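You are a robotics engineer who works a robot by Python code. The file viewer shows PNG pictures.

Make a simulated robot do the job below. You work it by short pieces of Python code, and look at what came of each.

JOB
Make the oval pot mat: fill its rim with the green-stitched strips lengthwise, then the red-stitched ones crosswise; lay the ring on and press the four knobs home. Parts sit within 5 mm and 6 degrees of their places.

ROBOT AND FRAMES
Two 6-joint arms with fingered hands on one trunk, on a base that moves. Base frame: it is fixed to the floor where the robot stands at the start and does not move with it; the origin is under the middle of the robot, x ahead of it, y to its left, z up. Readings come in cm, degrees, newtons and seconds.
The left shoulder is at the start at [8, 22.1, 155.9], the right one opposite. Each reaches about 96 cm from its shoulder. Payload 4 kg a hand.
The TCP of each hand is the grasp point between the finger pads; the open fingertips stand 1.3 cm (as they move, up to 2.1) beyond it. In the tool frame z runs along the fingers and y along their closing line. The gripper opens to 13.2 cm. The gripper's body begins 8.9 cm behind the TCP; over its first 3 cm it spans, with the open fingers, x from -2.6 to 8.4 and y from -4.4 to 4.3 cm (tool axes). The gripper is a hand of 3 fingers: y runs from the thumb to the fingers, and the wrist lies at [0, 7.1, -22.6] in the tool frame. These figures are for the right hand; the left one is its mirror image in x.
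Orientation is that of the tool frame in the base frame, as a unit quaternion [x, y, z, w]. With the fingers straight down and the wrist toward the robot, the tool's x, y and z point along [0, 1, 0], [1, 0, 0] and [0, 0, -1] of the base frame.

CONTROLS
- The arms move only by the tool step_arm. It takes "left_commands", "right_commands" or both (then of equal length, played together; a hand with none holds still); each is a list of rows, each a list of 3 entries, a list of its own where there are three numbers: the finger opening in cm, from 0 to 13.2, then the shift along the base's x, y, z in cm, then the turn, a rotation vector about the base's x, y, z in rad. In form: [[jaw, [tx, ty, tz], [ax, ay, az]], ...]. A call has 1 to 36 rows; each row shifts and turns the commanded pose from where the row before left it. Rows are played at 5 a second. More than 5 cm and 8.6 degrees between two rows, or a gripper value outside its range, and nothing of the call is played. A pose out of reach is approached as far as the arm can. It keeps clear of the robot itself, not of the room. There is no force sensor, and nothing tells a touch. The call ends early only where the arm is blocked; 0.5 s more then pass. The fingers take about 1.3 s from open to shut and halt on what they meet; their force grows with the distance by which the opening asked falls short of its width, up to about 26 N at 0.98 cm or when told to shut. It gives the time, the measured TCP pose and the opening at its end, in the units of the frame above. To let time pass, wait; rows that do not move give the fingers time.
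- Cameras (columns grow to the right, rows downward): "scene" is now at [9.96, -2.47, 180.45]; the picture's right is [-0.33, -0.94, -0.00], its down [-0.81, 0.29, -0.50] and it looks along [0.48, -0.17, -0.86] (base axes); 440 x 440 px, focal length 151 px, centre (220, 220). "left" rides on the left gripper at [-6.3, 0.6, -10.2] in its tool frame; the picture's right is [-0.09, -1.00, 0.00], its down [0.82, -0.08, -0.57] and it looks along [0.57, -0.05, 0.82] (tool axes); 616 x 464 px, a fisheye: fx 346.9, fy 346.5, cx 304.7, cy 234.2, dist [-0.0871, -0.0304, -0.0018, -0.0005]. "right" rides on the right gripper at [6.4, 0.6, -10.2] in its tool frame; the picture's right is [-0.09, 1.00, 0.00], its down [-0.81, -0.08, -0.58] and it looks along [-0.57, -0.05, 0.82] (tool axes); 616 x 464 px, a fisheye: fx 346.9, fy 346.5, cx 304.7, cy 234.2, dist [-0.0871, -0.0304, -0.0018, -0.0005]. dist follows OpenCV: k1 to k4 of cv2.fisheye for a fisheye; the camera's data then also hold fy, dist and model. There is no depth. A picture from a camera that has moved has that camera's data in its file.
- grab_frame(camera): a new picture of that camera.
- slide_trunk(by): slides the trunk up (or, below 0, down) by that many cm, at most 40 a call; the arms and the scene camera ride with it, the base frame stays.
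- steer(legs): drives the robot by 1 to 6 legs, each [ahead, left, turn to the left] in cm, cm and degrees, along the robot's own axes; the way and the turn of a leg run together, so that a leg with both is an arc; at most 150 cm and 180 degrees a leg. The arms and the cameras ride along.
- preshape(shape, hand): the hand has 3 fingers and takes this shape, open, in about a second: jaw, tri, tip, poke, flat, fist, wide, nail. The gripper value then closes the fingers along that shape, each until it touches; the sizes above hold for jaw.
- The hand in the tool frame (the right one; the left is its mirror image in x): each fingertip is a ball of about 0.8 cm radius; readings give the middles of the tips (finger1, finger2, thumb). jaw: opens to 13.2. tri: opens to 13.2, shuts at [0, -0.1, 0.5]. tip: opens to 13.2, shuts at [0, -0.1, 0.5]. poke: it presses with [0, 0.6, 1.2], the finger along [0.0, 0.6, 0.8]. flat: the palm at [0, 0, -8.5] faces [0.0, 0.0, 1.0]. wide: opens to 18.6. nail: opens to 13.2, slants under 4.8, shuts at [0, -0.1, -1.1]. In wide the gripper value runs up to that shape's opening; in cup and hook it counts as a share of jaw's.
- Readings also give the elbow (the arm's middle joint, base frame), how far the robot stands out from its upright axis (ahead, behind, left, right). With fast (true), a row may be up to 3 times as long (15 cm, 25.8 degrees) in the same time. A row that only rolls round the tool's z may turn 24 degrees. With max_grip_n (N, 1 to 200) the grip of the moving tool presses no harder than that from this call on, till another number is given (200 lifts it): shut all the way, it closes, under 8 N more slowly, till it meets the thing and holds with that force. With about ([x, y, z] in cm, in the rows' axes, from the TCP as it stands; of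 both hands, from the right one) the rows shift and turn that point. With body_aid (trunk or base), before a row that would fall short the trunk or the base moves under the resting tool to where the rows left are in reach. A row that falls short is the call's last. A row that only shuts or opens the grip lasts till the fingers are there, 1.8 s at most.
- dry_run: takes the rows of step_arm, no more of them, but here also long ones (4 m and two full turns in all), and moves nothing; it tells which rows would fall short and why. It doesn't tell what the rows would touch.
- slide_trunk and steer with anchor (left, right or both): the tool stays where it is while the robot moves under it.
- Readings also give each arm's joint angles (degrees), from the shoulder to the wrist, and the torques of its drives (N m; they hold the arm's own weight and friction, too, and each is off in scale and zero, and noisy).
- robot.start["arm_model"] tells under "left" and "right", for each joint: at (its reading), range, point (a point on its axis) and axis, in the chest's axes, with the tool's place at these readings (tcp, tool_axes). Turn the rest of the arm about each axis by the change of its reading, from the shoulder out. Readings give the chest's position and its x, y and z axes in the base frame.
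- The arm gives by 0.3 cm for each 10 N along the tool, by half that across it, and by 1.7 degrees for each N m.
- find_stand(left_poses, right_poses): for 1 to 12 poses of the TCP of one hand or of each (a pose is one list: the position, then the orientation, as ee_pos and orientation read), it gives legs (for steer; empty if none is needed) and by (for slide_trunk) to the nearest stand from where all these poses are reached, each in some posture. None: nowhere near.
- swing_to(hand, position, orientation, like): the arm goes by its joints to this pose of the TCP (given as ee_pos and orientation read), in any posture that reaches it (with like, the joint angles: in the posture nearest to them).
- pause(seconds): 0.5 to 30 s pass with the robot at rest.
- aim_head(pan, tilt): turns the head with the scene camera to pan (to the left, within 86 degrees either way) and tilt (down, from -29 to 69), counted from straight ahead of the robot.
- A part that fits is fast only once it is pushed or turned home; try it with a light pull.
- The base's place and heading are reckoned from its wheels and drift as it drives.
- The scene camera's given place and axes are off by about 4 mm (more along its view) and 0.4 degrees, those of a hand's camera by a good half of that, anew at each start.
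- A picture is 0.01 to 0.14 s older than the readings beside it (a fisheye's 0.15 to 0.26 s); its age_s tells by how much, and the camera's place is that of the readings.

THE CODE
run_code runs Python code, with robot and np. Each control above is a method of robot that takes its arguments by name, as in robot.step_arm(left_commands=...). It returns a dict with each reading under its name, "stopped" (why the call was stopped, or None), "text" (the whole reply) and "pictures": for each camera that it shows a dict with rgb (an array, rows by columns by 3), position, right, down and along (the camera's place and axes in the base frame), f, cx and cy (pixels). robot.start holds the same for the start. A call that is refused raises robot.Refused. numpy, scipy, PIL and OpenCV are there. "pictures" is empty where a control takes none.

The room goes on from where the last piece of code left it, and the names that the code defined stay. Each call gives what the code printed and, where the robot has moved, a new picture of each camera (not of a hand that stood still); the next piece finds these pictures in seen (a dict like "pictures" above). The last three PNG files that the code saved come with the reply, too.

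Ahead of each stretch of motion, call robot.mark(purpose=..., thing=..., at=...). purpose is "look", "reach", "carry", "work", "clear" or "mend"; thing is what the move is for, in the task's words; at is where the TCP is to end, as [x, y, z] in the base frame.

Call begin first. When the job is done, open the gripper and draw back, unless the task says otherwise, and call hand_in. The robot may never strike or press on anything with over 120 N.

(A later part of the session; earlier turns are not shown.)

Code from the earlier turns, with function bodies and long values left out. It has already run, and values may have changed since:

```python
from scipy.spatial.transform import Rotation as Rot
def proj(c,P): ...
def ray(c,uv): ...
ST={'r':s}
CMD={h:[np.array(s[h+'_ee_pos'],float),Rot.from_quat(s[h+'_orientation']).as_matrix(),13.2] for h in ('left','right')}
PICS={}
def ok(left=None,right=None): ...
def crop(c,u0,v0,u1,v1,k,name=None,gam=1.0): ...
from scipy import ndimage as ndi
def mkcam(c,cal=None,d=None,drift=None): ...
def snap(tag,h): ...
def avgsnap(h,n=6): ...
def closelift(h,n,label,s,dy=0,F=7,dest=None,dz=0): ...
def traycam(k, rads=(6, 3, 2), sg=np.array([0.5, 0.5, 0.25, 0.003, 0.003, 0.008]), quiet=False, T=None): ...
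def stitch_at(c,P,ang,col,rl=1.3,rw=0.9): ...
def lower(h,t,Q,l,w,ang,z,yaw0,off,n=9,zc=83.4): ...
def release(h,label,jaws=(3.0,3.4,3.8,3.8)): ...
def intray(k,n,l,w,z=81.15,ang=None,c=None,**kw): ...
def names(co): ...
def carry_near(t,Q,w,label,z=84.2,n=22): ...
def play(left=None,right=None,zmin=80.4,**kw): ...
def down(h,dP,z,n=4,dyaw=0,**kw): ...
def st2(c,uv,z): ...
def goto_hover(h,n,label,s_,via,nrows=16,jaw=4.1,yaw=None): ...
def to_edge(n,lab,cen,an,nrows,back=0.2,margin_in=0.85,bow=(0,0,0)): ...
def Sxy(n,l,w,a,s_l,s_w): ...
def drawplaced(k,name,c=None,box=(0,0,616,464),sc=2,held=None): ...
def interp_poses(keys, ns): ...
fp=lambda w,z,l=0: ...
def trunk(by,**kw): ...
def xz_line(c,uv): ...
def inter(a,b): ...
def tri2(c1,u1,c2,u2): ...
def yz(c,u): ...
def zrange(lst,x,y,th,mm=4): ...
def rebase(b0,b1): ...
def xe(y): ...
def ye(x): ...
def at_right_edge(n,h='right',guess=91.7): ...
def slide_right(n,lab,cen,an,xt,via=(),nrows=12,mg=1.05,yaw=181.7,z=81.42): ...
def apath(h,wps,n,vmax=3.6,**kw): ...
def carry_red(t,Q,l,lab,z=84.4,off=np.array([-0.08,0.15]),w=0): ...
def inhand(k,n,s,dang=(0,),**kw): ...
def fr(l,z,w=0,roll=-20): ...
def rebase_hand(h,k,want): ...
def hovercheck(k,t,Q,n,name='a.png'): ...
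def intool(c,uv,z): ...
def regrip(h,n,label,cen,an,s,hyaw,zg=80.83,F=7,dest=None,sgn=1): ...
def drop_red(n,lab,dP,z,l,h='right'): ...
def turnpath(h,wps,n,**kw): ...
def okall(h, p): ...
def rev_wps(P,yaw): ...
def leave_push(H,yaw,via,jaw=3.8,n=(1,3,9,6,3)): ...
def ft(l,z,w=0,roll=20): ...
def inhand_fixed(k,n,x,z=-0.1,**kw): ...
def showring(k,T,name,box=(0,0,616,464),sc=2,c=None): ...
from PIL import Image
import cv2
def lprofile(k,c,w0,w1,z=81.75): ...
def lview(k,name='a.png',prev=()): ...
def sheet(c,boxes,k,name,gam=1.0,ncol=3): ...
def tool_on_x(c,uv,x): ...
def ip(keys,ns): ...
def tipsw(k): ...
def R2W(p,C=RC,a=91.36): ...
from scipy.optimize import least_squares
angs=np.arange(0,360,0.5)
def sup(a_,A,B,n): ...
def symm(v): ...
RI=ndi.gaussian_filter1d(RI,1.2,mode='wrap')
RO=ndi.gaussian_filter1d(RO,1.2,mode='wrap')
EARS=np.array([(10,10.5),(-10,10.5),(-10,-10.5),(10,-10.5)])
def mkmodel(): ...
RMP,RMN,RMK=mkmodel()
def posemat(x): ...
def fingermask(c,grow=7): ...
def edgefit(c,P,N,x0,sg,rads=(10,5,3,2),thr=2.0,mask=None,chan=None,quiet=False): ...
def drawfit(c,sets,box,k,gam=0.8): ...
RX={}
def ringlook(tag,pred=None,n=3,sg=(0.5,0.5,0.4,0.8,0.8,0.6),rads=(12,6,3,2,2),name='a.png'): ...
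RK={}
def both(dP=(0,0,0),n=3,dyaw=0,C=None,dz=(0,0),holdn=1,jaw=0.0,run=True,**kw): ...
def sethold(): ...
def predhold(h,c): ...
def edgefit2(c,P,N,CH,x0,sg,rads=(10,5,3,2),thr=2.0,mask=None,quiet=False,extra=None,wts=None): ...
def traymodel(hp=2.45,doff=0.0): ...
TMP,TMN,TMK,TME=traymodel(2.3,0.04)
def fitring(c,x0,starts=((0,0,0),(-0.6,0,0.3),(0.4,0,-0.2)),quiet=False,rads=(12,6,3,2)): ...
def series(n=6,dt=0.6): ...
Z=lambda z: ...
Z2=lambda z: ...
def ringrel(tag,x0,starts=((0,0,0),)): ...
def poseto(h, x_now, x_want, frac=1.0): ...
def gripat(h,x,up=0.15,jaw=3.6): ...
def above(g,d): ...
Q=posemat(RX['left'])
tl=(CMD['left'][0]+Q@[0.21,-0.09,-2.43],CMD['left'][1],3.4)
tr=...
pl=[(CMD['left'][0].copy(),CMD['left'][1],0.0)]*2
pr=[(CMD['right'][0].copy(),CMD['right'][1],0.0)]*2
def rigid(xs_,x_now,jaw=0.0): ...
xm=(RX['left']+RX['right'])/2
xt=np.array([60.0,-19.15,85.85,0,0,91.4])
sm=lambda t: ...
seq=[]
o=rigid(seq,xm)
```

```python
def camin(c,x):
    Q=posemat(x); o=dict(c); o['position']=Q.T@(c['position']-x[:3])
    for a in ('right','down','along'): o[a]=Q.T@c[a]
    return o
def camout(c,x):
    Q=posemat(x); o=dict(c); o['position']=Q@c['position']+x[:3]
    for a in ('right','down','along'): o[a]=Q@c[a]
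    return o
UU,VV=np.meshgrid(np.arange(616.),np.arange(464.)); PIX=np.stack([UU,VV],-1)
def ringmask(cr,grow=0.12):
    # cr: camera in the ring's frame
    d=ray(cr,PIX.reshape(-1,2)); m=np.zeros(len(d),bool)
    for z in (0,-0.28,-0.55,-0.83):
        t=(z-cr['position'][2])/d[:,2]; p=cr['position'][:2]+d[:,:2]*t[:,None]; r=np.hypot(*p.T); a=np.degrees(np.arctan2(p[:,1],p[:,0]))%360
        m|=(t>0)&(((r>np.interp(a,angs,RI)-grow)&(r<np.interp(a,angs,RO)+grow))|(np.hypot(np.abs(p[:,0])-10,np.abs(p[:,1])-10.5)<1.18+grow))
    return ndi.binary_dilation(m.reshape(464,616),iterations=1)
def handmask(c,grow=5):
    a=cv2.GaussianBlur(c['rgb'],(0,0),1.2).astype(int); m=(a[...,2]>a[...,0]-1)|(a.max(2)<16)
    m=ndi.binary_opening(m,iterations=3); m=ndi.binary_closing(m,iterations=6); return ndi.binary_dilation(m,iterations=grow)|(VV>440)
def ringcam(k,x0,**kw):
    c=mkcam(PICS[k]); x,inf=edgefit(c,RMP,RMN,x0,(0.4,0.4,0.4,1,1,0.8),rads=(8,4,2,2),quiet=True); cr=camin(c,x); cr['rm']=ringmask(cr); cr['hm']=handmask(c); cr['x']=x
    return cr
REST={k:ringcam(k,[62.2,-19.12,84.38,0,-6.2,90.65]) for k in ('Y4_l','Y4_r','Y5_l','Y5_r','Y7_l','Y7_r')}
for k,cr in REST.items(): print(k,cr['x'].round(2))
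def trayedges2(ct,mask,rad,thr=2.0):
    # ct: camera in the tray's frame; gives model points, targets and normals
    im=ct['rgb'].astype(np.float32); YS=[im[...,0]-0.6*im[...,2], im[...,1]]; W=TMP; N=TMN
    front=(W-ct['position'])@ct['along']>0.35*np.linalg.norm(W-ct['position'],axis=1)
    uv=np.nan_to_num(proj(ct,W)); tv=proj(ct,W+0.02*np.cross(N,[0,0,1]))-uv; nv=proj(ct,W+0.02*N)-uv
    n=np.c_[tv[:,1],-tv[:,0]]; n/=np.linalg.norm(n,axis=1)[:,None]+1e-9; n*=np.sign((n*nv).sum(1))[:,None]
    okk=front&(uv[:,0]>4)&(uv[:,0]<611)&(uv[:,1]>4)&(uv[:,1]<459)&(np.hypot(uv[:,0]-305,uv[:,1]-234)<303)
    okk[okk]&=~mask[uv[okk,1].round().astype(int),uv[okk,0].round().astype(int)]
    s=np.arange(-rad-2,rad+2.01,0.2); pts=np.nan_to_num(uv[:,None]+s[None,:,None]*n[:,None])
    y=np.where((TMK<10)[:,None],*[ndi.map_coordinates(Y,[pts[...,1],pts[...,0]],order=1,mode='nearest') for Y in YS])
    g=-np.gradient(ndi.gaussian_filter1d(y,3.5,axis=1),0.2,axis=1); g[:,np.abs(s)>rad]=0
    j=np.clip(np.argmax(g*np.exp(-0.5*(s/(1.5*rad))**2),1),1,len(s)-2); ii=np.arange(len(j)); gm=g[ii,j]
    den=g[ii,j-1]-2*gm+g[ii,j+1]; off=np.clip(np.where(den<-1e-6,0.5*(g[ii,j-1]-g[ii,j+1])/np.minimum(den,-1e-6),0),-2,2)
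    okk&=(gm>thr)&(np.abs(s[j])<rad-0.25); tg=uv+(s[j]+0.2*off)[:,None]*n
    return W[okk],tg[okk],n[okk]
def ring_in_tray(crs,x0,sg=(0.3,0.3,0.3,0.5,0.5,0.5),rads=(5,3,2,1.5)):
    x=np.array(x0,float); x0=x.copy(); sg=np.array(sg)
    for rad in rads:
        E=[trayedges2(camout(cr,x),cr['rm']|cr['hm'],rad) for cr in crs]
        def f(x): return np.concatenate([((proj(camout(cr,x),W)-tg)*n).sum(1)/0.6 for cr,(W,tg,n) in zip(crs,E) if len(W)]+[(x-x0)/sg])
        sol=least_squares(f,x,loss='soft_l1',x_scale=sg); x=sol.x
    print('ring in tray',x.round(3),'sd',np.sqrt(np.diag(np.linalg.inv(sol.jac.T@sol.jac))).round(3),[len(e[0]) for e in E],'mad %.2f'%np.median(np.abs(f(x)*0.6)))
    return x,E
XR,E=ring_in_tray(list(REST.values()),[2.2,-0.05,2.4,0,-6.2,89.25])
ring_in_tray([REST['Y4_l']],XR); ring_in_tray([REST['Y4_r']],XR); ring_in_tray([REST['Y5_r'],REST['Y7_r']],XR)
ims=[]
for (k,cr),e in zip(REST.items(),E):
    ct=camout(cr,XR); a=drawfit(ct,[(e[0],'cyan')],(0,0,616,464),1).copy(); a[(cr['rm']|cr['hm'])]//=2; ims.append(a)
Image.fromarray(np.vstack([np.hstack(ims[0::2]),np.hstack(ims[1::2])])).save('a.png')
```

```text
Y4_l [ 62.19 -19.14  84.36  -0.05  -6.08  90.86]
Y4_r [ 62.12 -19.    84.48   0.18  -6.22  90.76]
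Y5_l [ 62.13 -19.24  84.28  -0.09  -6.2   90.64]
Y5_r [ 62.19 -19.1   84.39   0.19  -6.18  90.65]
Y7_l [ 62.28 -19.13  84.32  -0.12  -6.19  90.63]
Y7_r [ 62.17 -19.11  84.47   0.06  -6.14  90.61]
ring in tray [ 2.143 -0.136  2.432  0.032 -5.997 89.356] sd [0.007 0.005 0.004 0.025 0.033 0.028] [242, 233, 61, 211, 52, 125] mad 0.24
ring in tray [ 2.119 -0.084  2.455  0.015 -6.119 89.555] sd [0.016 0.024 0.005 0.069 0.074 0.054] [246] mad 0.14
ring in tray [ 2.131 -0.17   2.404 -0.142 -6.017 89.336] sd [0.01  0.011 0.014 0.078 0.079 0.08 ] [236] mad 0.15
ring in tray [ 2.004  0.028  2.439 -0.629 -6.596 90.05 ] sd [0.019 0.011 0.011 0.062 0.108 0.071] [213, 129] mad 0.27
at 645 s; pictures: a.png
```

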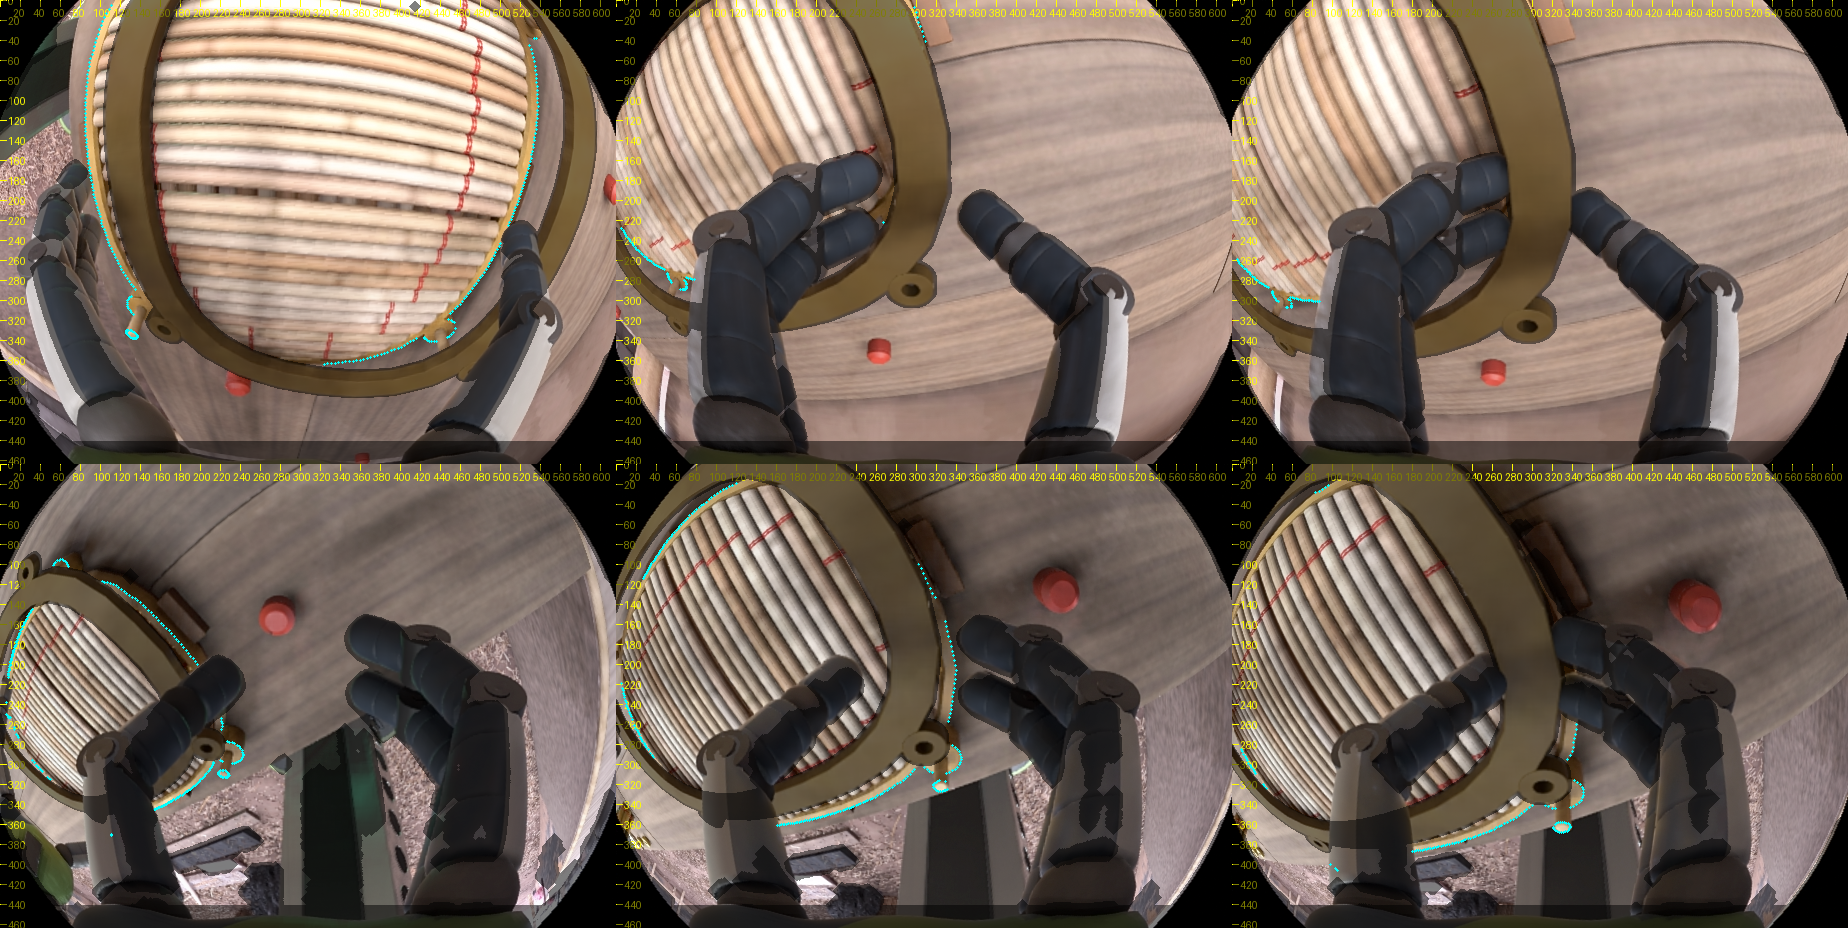

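```python
def polymask(polys):
    m=np.zeros((464,616),np.uint8)
    for p in polys: cv2.fillPoly(m,[np.array(p,np.int32)],1)
    return m>0
HM={'l':polymask([[(65,225),(145,155),(290,143),(290,260),(230,290),(195,330),(205,464),(60,464)],[(328,180),(400,180),(530,265),(530,464),(390,464),(410,320),(328,240)]]),
    'r':polymask([[(70,275),(200,180),(280,180),(280,235),(185,335),(200,464),(65,464)],[(315,143),(450,150),(535,210),(535,464),(385,464),(400,330),(315,262)]])}
def hp(im,s0=0.9,s1=6):
    L=np.log(im.astype(np.float32)+12); g=L[...,1]; rg=L[...,0]-L[...,1]
    return [cv2.GaussianBlur(a,(0,0),s0)-cv2.GaussianBlur(a,(0,0),s1) for a in (g,rg)]
gx,gy=np.meshgrid(np.arange(-10.4,10.5,0.11),np.arange(-13.4,13.5,0.11)); rr=np.hypot(gx,gy); aa=np.degrees(np.arctan2(gy,gx))%360
m=rr<np.interp(aa,angs,RO)-1.3; XS=np.c_[gx[m],gy[m],np.full(m.sum(),0.08)]
gx,gy=np.meshgrid(np.arange(-13,22,0.16),np.arange(-30,30,0.16)); rr=np.hypot(gx,gy); aa=np.degrees(np.arctan2(gy,gx))%360
m=(rr>np.interp(aa,angs,RO)+4.0)&(np.hypot(gx+3.6,gy+20.3)>4); XT=np.c_[gx[m],gy[m],np.full(m.sum(),-2.0)]
def visible(ct,X,mask,maxang=62):
    d=X-ct['position']; dn=np.linalg.norm(d,axis=1); okk=(d@ct['along']>0.55*dn)&(-d[:,2]>np.cos(np.radians(maxang))*dn)
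    uv=np.nan_to_num(proj(ct,X)); okk&=(uv[:,0]>6)&(uv[:,0]<609)&(uv[:,1]>6)&(uv[:,1]<440)&(np.hypot(uv[:,0]-305,uv[:,1]-234)<295)
    okk[okk]&=~mask[uv[okk,1].round().astype(int),uv[okk,0].round().astype(int)]; return okk,uv
smp=lambda I,uv: ndi.map_coordinates(I,[uv[:,1],uv[:,0]],order=1,mode='nearest')
REF={h:camout(REST['Y5_'+h],XR) for h in 'lr'}
for h in 'lr': REF[h]['mask']=ndi.binary_dilation(REF[h]['rm']|HM[h],iterations=6)
def photo(crs,x0,sg=(0.3,0.3,0.3,0.6,0.6,0.5),table=True,quiet=False,edges=False):
    x=np.array(x0,float); x0=x.copy(); sg=np.array(sg); X=np.vstack([XS,XT]) if table else XS
    for s0 in (2.5,1.4,0.9):
        D=[]
        for h,cr in crs.items():
            o1,uv1=visible(REF[h],X,REF[h]['mask']); o2,_=visible(camout(cr,x),X,ndi.binary_dilation(cr['rm']|HM[h],iterations=6)); o=o1&o2
            A=hp(REF[h]['rgb'],s0); B=hp(cr['rgb'],s0); D.append((cr,X[o],[smp(a,uv1[o]) for a in A],B))
        E=[trayedges2(camout(cr,x),cr['rm']|HM[h],2) for h,cr in crs.items()] if edges and s0<2 else []
        def f(x):
            r=[]
            for cr,Xo,a,B in D:
                uv=proj(camout(cr,x),Xo); r+=[(smp(B[0],uv)-a[0])/0.06,(smp(B[1],uv)-a[1])/0.025]
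            for cr,(W,tg,n) in zip(crs.values(),E):
                if len(W): r.append(((proj(camout(cr,x),W)-tg)*n).sum(1)/0.4)
            return np.concatenate(r+[(x-x0)/sg])
        sol=least_squares(f,x,loss='soft_l1',f_scale=0.7,x_scale=sg,diff_step=None,max_nfev=25); x=sol.x
    if not quiet: print('photo',list(crs),x.round(3),'sd',np.sqrt(np.diag(np.linalg.inv(sol.jac.T@sol.jac))).round(3),[len(d[1]) for d in D],'cost %.3f'%(sol.cost/len(sol.fun)))
    return x
def holeoffs(x):
    return (np.c_[EARS,np.full(4,-0.82)]@posemat(x).T+x[:3]-np.c_[EARS,np.full(4,2.3)]).round(2)
CR={h:ringcam('Y8_'+h,RX[{'l':'left','r':'right'}[h]]) for h in 'lr'}
x0=[0.02,-0.12,3.88,0,0,89.98]
xp=photo(CR,x0); photo(CR,x0,table=False); photo({'l':CR['l']},x0); photo({'r':CR['r']},x0); xe_=photo(CR,xp,edges=True)
for h in 'lr': CR[h]['hm']=HM[h]
ring_in_tray(list(CR.values()),xp,rads=(3,2,1.5))
print(holeoffs(xp))
```

```text
photo ['l', 'r'] [ 0.212 -0.1    3.904 -0.166 -0.005 89.74 ] sd [0.001 0.    0.    0.002 0.002 0.004] [18091, 15342] cost 0.121
photo ['l', 'r'] [ 0.202 -0.099  3.903 -0.169  0.082 89.823] sd [0.001 0.    0.001 0.002 0.002 0.006] [10661, 12492] cost 0.167
photo ['l'] [ 0.255 -0.109  3.895 -0.153 -0.116 89.858] sd [0.001 0.001 0.002 0.004 0.004 0.004] [18161] cost 0.071
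photo ['r'] [ 0.19  -0.09   3.889 -0.106  0.053 89.803] sd [0.001 0.001 0.001 0.002 0.002 0.006] [15225] cost 0.151
photo ['l', 'r'] [ 0.211 -0.1    3.904 -0.164 -0.    89.74 ] sd [0.001 0.    0.    0.002 0.002 0.004] [18090, 15343] cost 0.122
ring in tray [ 0.157 -0.095  3.951 -0.322  0.066 89.852] sd [0.044 0.007 0.011 0.054 0.168 0.18 ] [40, 76] mad 0.19
[[ 0.26 -0.15  0.75]
 [ 0.26 -0.06  0.75]
 [ 0.16 -0.06  0.81]
 [ 0.16 -0.15  0.82]]
at 645 s; pictures: none, as the robot has not moved
```

```python
def ringmove(x_rel,x_want,n=3,holdn=2,jaw=0.0,**kw):
    xm=(RX['left']+RX['right'])/2; d=np.array(x_want,float)-x_rel; d[:2]=R2W(d[:2],(0,0),91.3)
    seq=[xm+d*sm(i/n) for i in range(1,n+1)]; seq+=[seq[-1]]*holdn
    return play(**rigid(seq,xm,jaw),**kw)
def ringmeas(tag,x0):
    global CR
    CR={}
    for h in ('left','right'):
        k=snap(tag,h); PICS[k]['rgb']=avgsnap(h,3); c=mkcam(PICS[k]); cr=ringcam(k,predhold(h,c)); RX[h]=cr['x']; RK[h]=k; CR[h[0]]=cr
        print(h,'ring',cr['x'].round(2),'tips',((tipsw(k)-cr['x'][:3])@posemat(cr['x']))[:,2].round(2),'tq',ST['r'][h+'_joint torques'],'cmd-meas',(CMD[h][0]-c['tcp']).round(2))
    x=photo(CR,x0); print(holeoffs(x)); return x
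xw=np.array([0,0,3.37,0,0,90.0]); xnow=np.array([0.21,-0.10,3.90,-0.16,0.0,89.8])
ringmove(xnow,xw)
xnow=ringmeas('Y9',xw)
photo({'l':CR['l']},xnow); photo({'r':CR['r']},xnow)
Image.fromarray(np.hstack([np.array(crop(PICS['Y9_'+h],220,230,380,390,6,gam=0.75)) for h in 'lr'])).save('b.png')
```

```text
left ring [ 59.84 -19.14  85.32  -0.06  -0.2   91.71] tips [-0.57 -0.56 -0.52] tq [-0.25, 11.53, 0.31, 6.18, -1.05, -0.09, -0.04] cmd-meas [0.14 0.19 0.19]
right ring [ 59.6  -19.05  85.4    0.2    0.04  91.8 ] tips [-0.53 -0.53 -0.49] tq [1.61, 2.33, -1.08, 7.39, 0.19, 0.28, -0.01] cmd-meas [-0.01  0.02 -0.14]
photo ['l', 'r'] [-0.268 -0.029  3.404 -0.03   0.078 90.311] sd [0.001 0.    0.    0.002 0.002 0.004] [16425, 13337] cost 0.095
[[-0.33  0.02  0.26]
 [-0.33 -0.08  0.29]
 [-0.21 -0.08  0.3 ]
 [-0.21  0.02  0.28]]
photo ['l'] [-0.269 -0.018  3.427  0.093  0.07  90.362] sd [0.002 0.001 0.002 0.004 0.005 0.005] [16452] cost 0.062
photo ['r'] [-0.27  -0.015  3.386  0.021  0.087 90.325] sd [0.001 0.001 0.001 0.003 0.002 0.007] [13282] cost 0.130
at 647 s; pictures: scene, right, left, b.png
```

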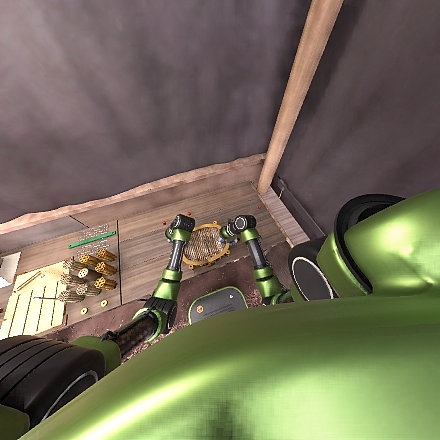

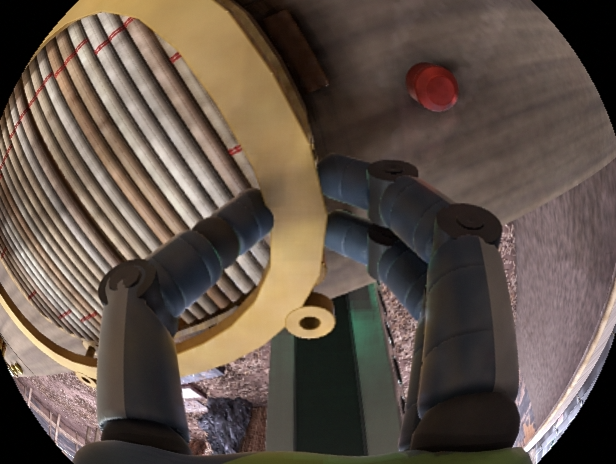

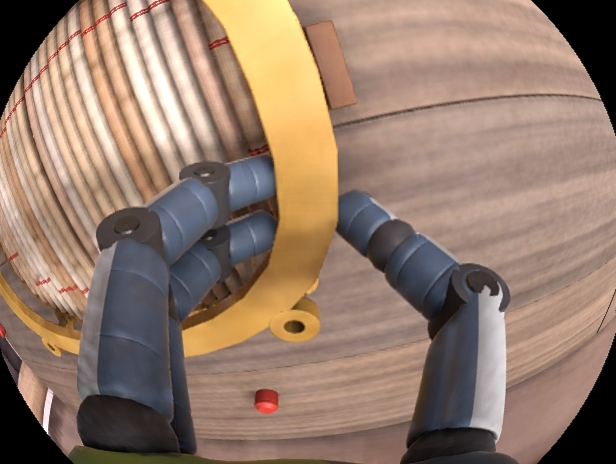

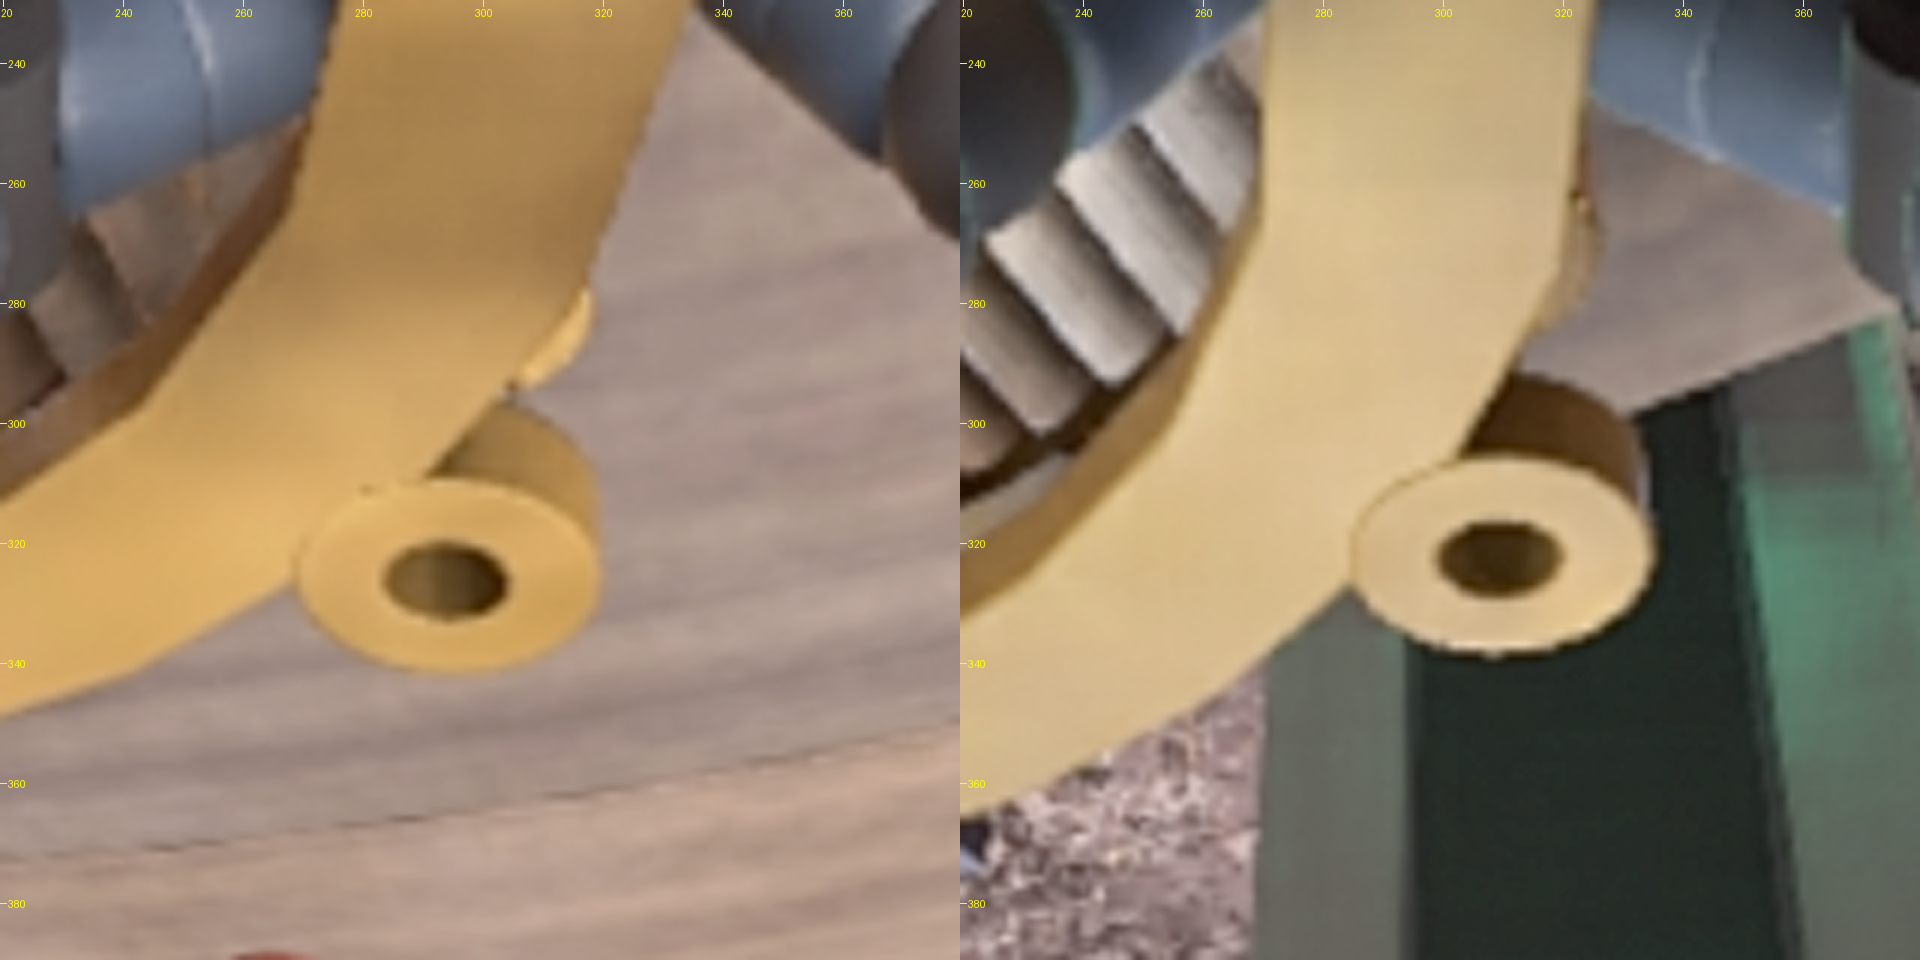

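```python
xw=np.array([0,0,3.28,0,0,90.0])
ringmove(np.array([-0.27,-0.02,3.40,0,0.05,90.32]),xw,n=2,holdn=3)
xnow=ringmeas('Y10',xw)
```

```text
left ring [ 60.13 -19.08  85.09  -0.16  -0.01  91.55] tips [-0.56 -0.56 -0.48] tq [-0.56, 11.5, 0.7, 6.0, -0.89, -0.11, -0.03] cmd-meas [0.17 0.14 0.32]
right ring [ 60.02 -19.03  85.32   0.12   0.17  91.56] tips [-0.53 -0.52 -0.48] tq [1.48, 3.05, -1.17, 7.75, 0.26, 0.32, 0.05] cmd-meas [-0.19  0.04 -0.22]
photo ['l', 'r'] [ 0.015 -0.006  3.257 -0.13   0.226 90.082] sd [0.001 0.    0.    0.002 0.002 0.004] [16924, 13712] cost 0.100
[[-0.    0.01  0.07]
 [-0.   -0.02  0.15]
 [ 0.03 -0.02  0.2 ]
 [ 0.03  0.01  0.12]]
at 648 s; pictures: scene, left
```

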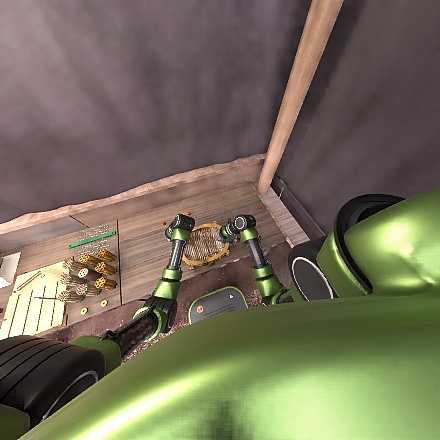

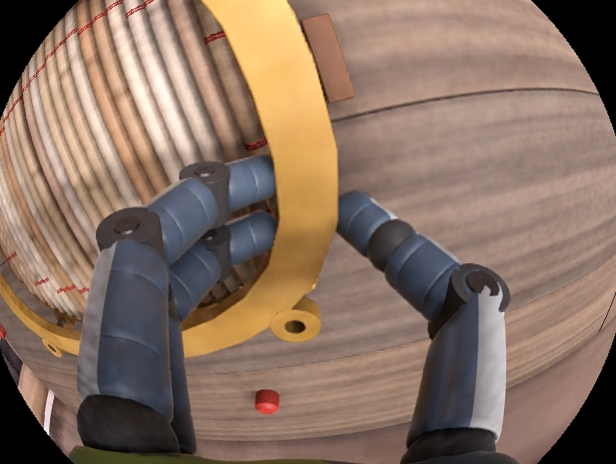

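```python
xw=np.array([0,0,2.72,0,0,90.0])
ringmove(np.array([0.01,0,3.257,-0.06,0.1,90.04]),xw,n=4,holdn=2)
xnow=ringmeas('Y11',xw+[0,0,0.15,0,0,0])
Image.fromarray(np.hstack([np.array(crop(PICS['Y11_'+h],240,260,360,380,8,gam=0.75)) for h in 'lr'])).save('b.png')
```

```text
left ring [ 60.1  -19.06  84.78  -0.59  -1.76  91.32] tips [-0.52 -0.59 -0.49] tq [0.22, 10.9, 0.86, 5.55, -1.18, -0.22, -0.1] cmd-meas [0.11 0.1  0.08]
right ring [ 60.   -18.94  84.79  -0.36  -1.48  91.4 ] tips [-0.55 -0.48 -0.48] tq [1.46, 2.42, -1.14, 7.33, 0.19, 0.35, -0.04] cmd-meas [-0.15 -0.04 -0.22]
photo ['l', 'r'] [-0.001  0.042  2.791 -0.585 -1.475 89.876] sd [0.001 0.    0.001 0.002 0.003 0.004] [16658, 12672] cost 0.100
[[ 0.04  0.01 -0.18]
 [ 0.05  0.05 -0.69]
 [-0.    0.05 -0.48]
 [-0.01  0.01  0.04]]
at 649 s; pictures: scene, right, left, b.png
```

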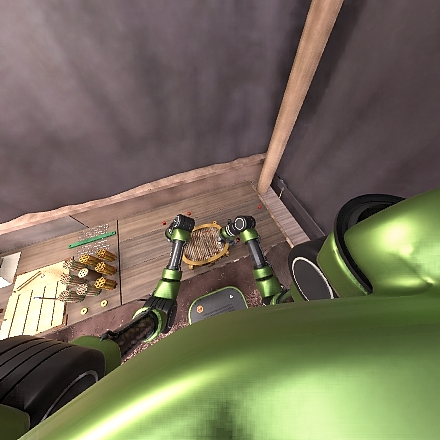

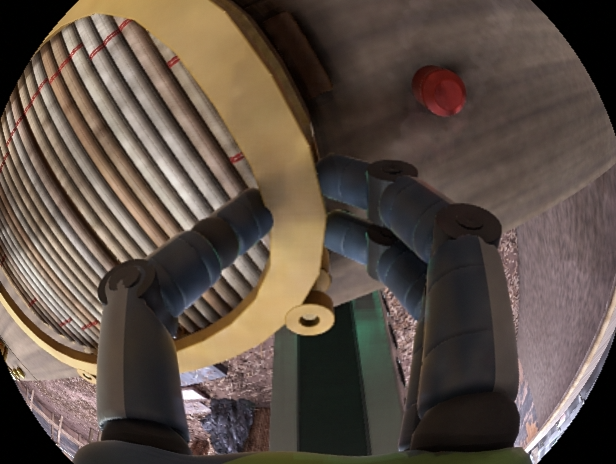

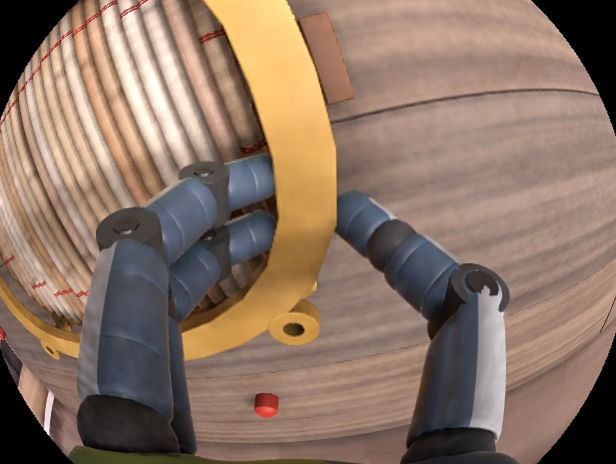

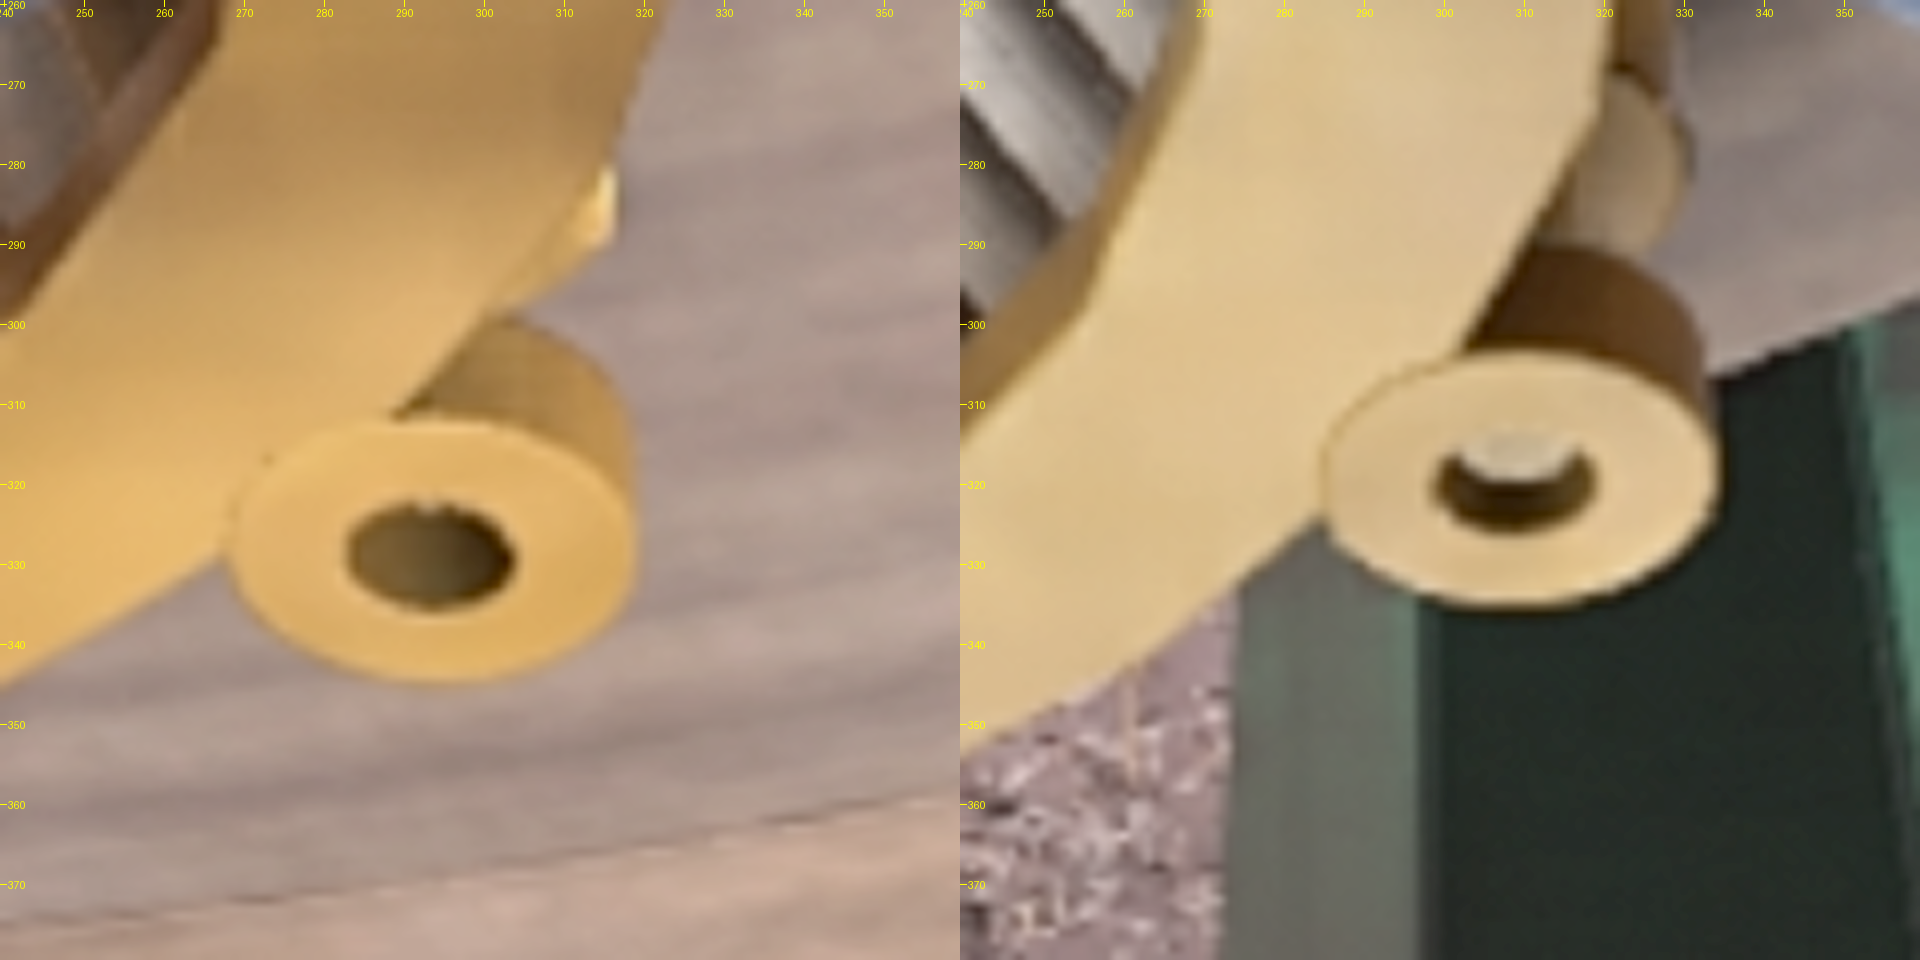

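```python
PICS['Y11_l']['rgb']=avgsnap('left',10); CR['l']['rgb']=PICS['Y11_l']['rgb']
ct=camout(CR['l'],xnow)
def pegpts(ct,i,z0=0,z1=2.3,r=0.4):
    e=np.r_[EARS[i],0]; d=e-ct['position']; d[2]=0; d/=np.linalg.norm(d); s=np.array([-d[1],d[0],0]); zz=np.arange(z0,z1+.01,0.15)
    return np.vstack([e+sg*r*s+np.c_[0*zz,0*zz,zz] for sg in (-1,1)])
a=drawfit(ct,[(pegpts(ct,3),'red'),(TMP[(TMK==5)|(TMK==1)],'lime'),((RMP@posemat(xnow).T+xnow[:3]),'cyan')],(25,295,105,375),11)
b=np.array(crop(ct,25,295,105,375,11,gam=0.8))
Image.fromarray(np.hstack([a,b])).save('a.png')
```

```text
at 649 s; pictures: a.png
```

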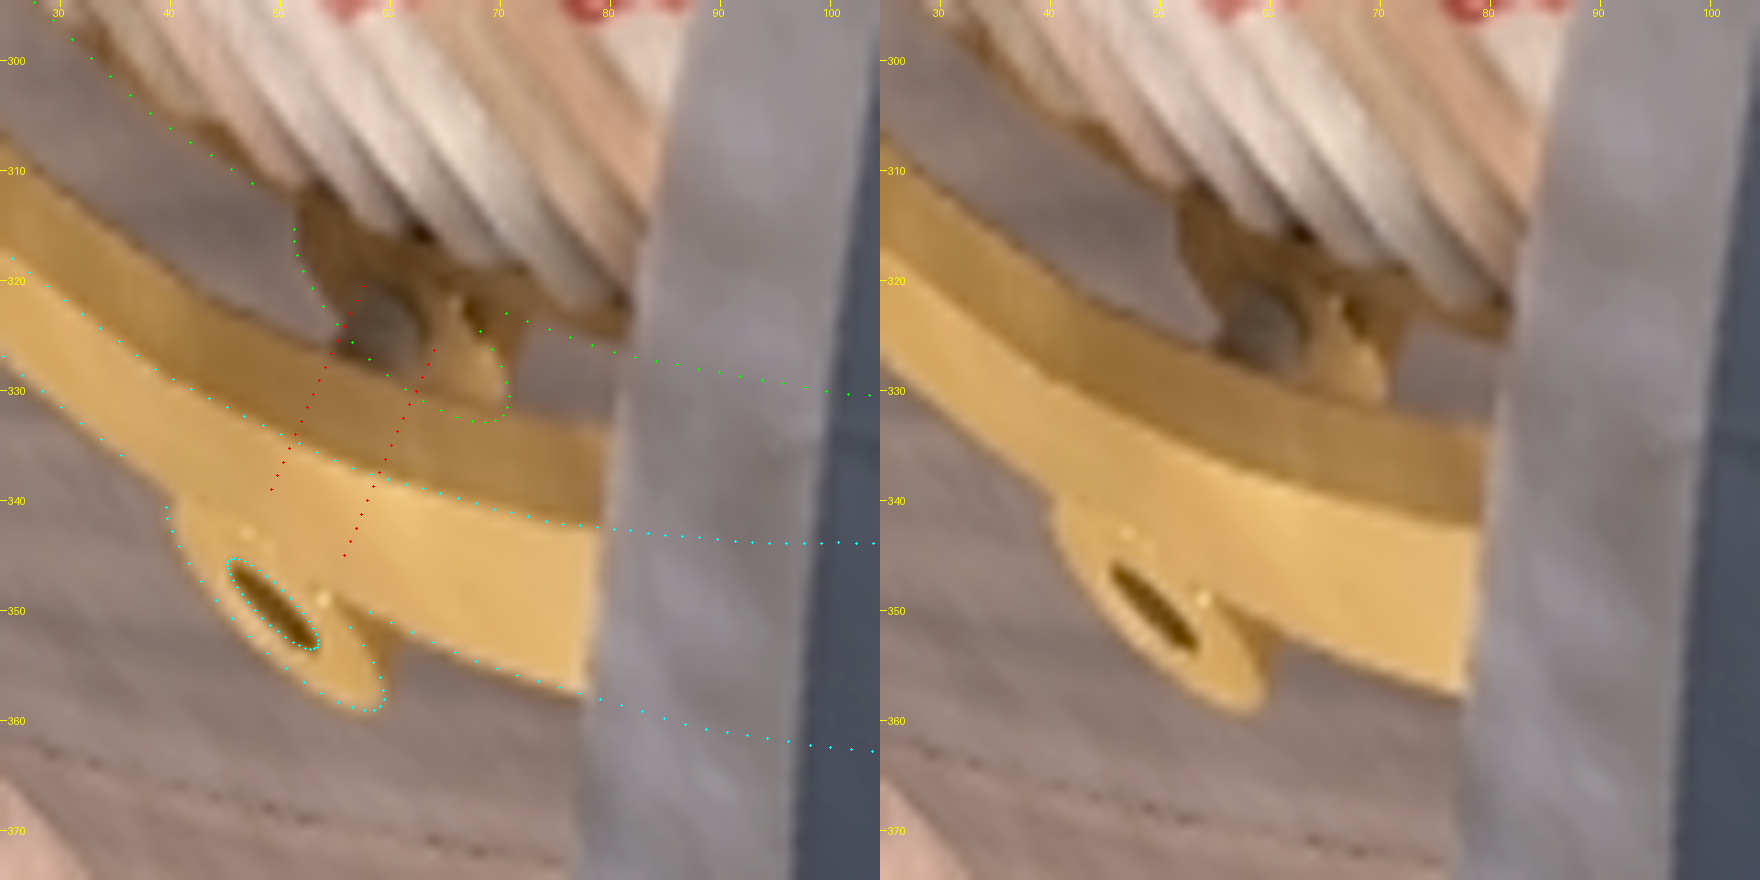

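```python
robot.mark(purpose='work', thing='ring', at=[55.6,-31.9,84.5])
xm=(RX['left']+RX['right'])/2
offs=[(0,-0.12,-0.03,-0.15),(0.03,-0.22,-0.06,-0.3),(0.18,-0.12,-0.08,-0.1),(0.18,0.06,-0.1,0.2),(0.02,0.16,-0.1,0.25),(-0.16,0.06,-0.1,0.0),(-0.16,-0.12,-0.1,-0.1),(0,-0.05,-0.1,0),(0,-0.04,-0.1,0),(0,-0.04,-0.1,0)]
seq=[xm+np.array([a,b,c_,0,0,d]) for a,b,c_,d in offs]
play(**rigid(seq,xm))
xnow=ringmeas('Y12',np.array([0,0,2.65,-0.3,-0.7,90]))
```

```text
left ring [ 60.   -19.04  84.58   0.16   0.12  91.54] tips [-0.57 -0.56 -0.5 ] tq [-0.55, 11.53, 0.57, 6.79, -0.7, -0.17, -0.09] cmd-meas [0.28 0.05 0.17]
right ring [ 60.   -19.05  84.69   0.36   0.37  91.54] tips [-0.51 -0.53 -0.49] tq [0.98, 3.34, -1.13, 7.43, 0.54, 0.41, 0.05] cmd-meas [-0.16  0.03 -0.2 ]
photo ['l', 'r'] [-0.035 -0.059  2.653  0.143  0.427 89.941] sd [0.001 0.    0.001 0.002 0.002 0.005] [16394, 12477] cost 0.107
[[-0.03 -0.07 -0.52]
 [-0.03 -0.05 -0.37]
 [-0.05 -0.05 -0.42]
 [-0.05 -0.07 -0.57]]
at 651 s; pictures: scene
```

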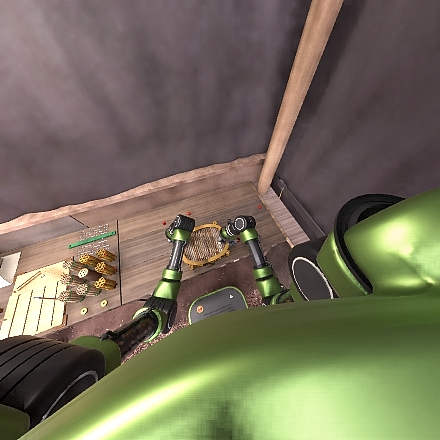

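```python
robot.mark(purpose='carry', thing='ring', at=[55.6,-31.9,83.9])
ringmove(np.array([0,-0.02,2.65,0.1,0.2,90]),np.array([0,0,1.95,0,0,90.0]),n=4,holdn=1)
xnow=ringmeas('Y13',np.array([-0.03,-0.05,1.97,0,0.2,90]))
```

```text
left ring [ 60.05 -19.04  83.9    0.1   -0.5   91.61] tips [-0.56 -0.56 -0.51] tq [-1.69, 11.31, 0.72, 6.62, -0.53, -0.12, 0.02] cmd-meas [0.25 0.07 0.11]
right ring [ 60.03 -19.02  84.03   0.29  -0.23  91.6 ] tips [-0.55 -0.56 -0.53] tq [1.53, 2.27, -1.06, 7.3, 0.6, 0.45, 0.0] cmd-meas [-0.18  0.01 -0.17]
photo ['l', 'r'] [ 0.03   0.031  1.974  0.27   0.059 90.12 ] sd [0.001 0.    0.001 0.003 0.003 0.005] [15571, 11445] cost 0.112
[[ 0.01  0.06 -1.11]
 [ 0.01  0.01 -1.09]
 [ 0.05  0.01 -1.18]
 [ 0.05  0.06 -1.21]]
at 652 s; pictures: scene, right, left
```

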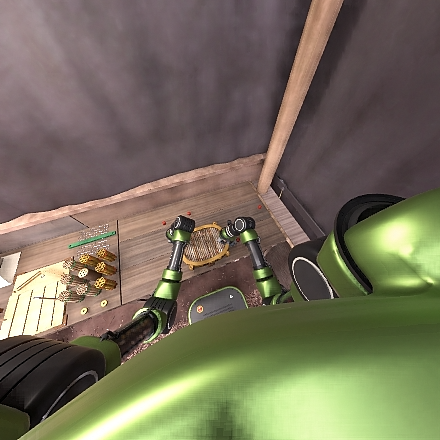

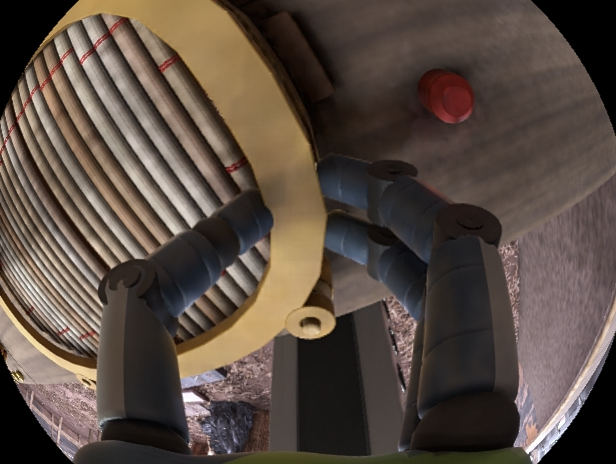

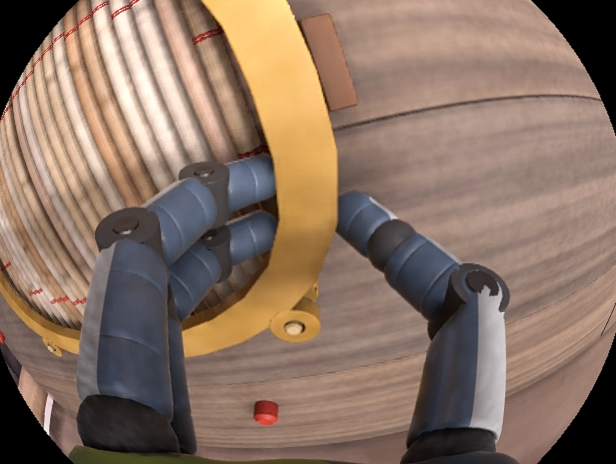

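```python
robot.mark(purpose='clear', thing='ring', at=[55.6,-31.9,87.0])
o={}
for h in ('left','right'):
    P,R,_=CMD[h]; o[h]=[(P+[0,0,0.01],R,2.5),(P+[0,0,0.02],R,3.2),(P+[0,0,0.1],R,3.5),(P+[0,0,0.7],R,3.6),(P+[0,0,1.9],R,3.6),(P+[0,0,2.8],R,3.6),(P+[0,0,3.0],R,3.6),(P+[0,0,3.0],R,3.6)]
play(**o)
for h in RX: RX[h]=RX[h]-[0,0,0.9,0,0,0]
ringlook('Z1',sg=(0.3,0.3,0.5,1,1,0.6))
```

```text
fit [ 60.17 -19.11  83.2   -0.2   -0.17  91.48] sd [0.01 0.   0.02 0.06 0.11 0.05] n 341 mad 0.16
left tcp [64.4  -6.37 86.91] tips in ring [[2.49, 10.61, 3.27], [4.74, 9.86, 3.22], [5.56, 15.11, 3.31]]
left cmd [64.54 -6.26 87.01] meas [64.43, -6.37, 86.91] tilt [-0.3 -0.3] w 3.56 tips [[-1.16, 2.65, 0.49], [1.21, 2.48, 0.52], [-0.04, -2.68, 0.41]] tq [-0.96, 12.61, 0.5, 6.26, -0.44, -0.24, -0.01] t 655.0
fit [ 60.17 -19.08  83.27   0.04   0.09  91.36] sd [0.01 0.   0.01 0.04 0.08 0.05] n 391 mad 0.13
right tcp [ 55.8  -31.76  86.93] tips in ring [[-4.53, -15.49, 3.08], [-6.67, -14.57, 3.01], [-3.67, -9.96, 3.1]]
right cmd [ 55.55 -31.73  86.73] meas [55.73, -31.76, 86.95] tilt [ 0.2 -0.6] w 3.46 tips [[1.23, 2.65, 0.61], [-1.1, 2.61, 0.66], [-0.07, -2.8, 0.54]] tq [1.07, 2.44, -0.99, 7.66, 0.76, 0.34, 0.03] t 655.0
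at 655 s; pictures: scene, right, left, a.png
```

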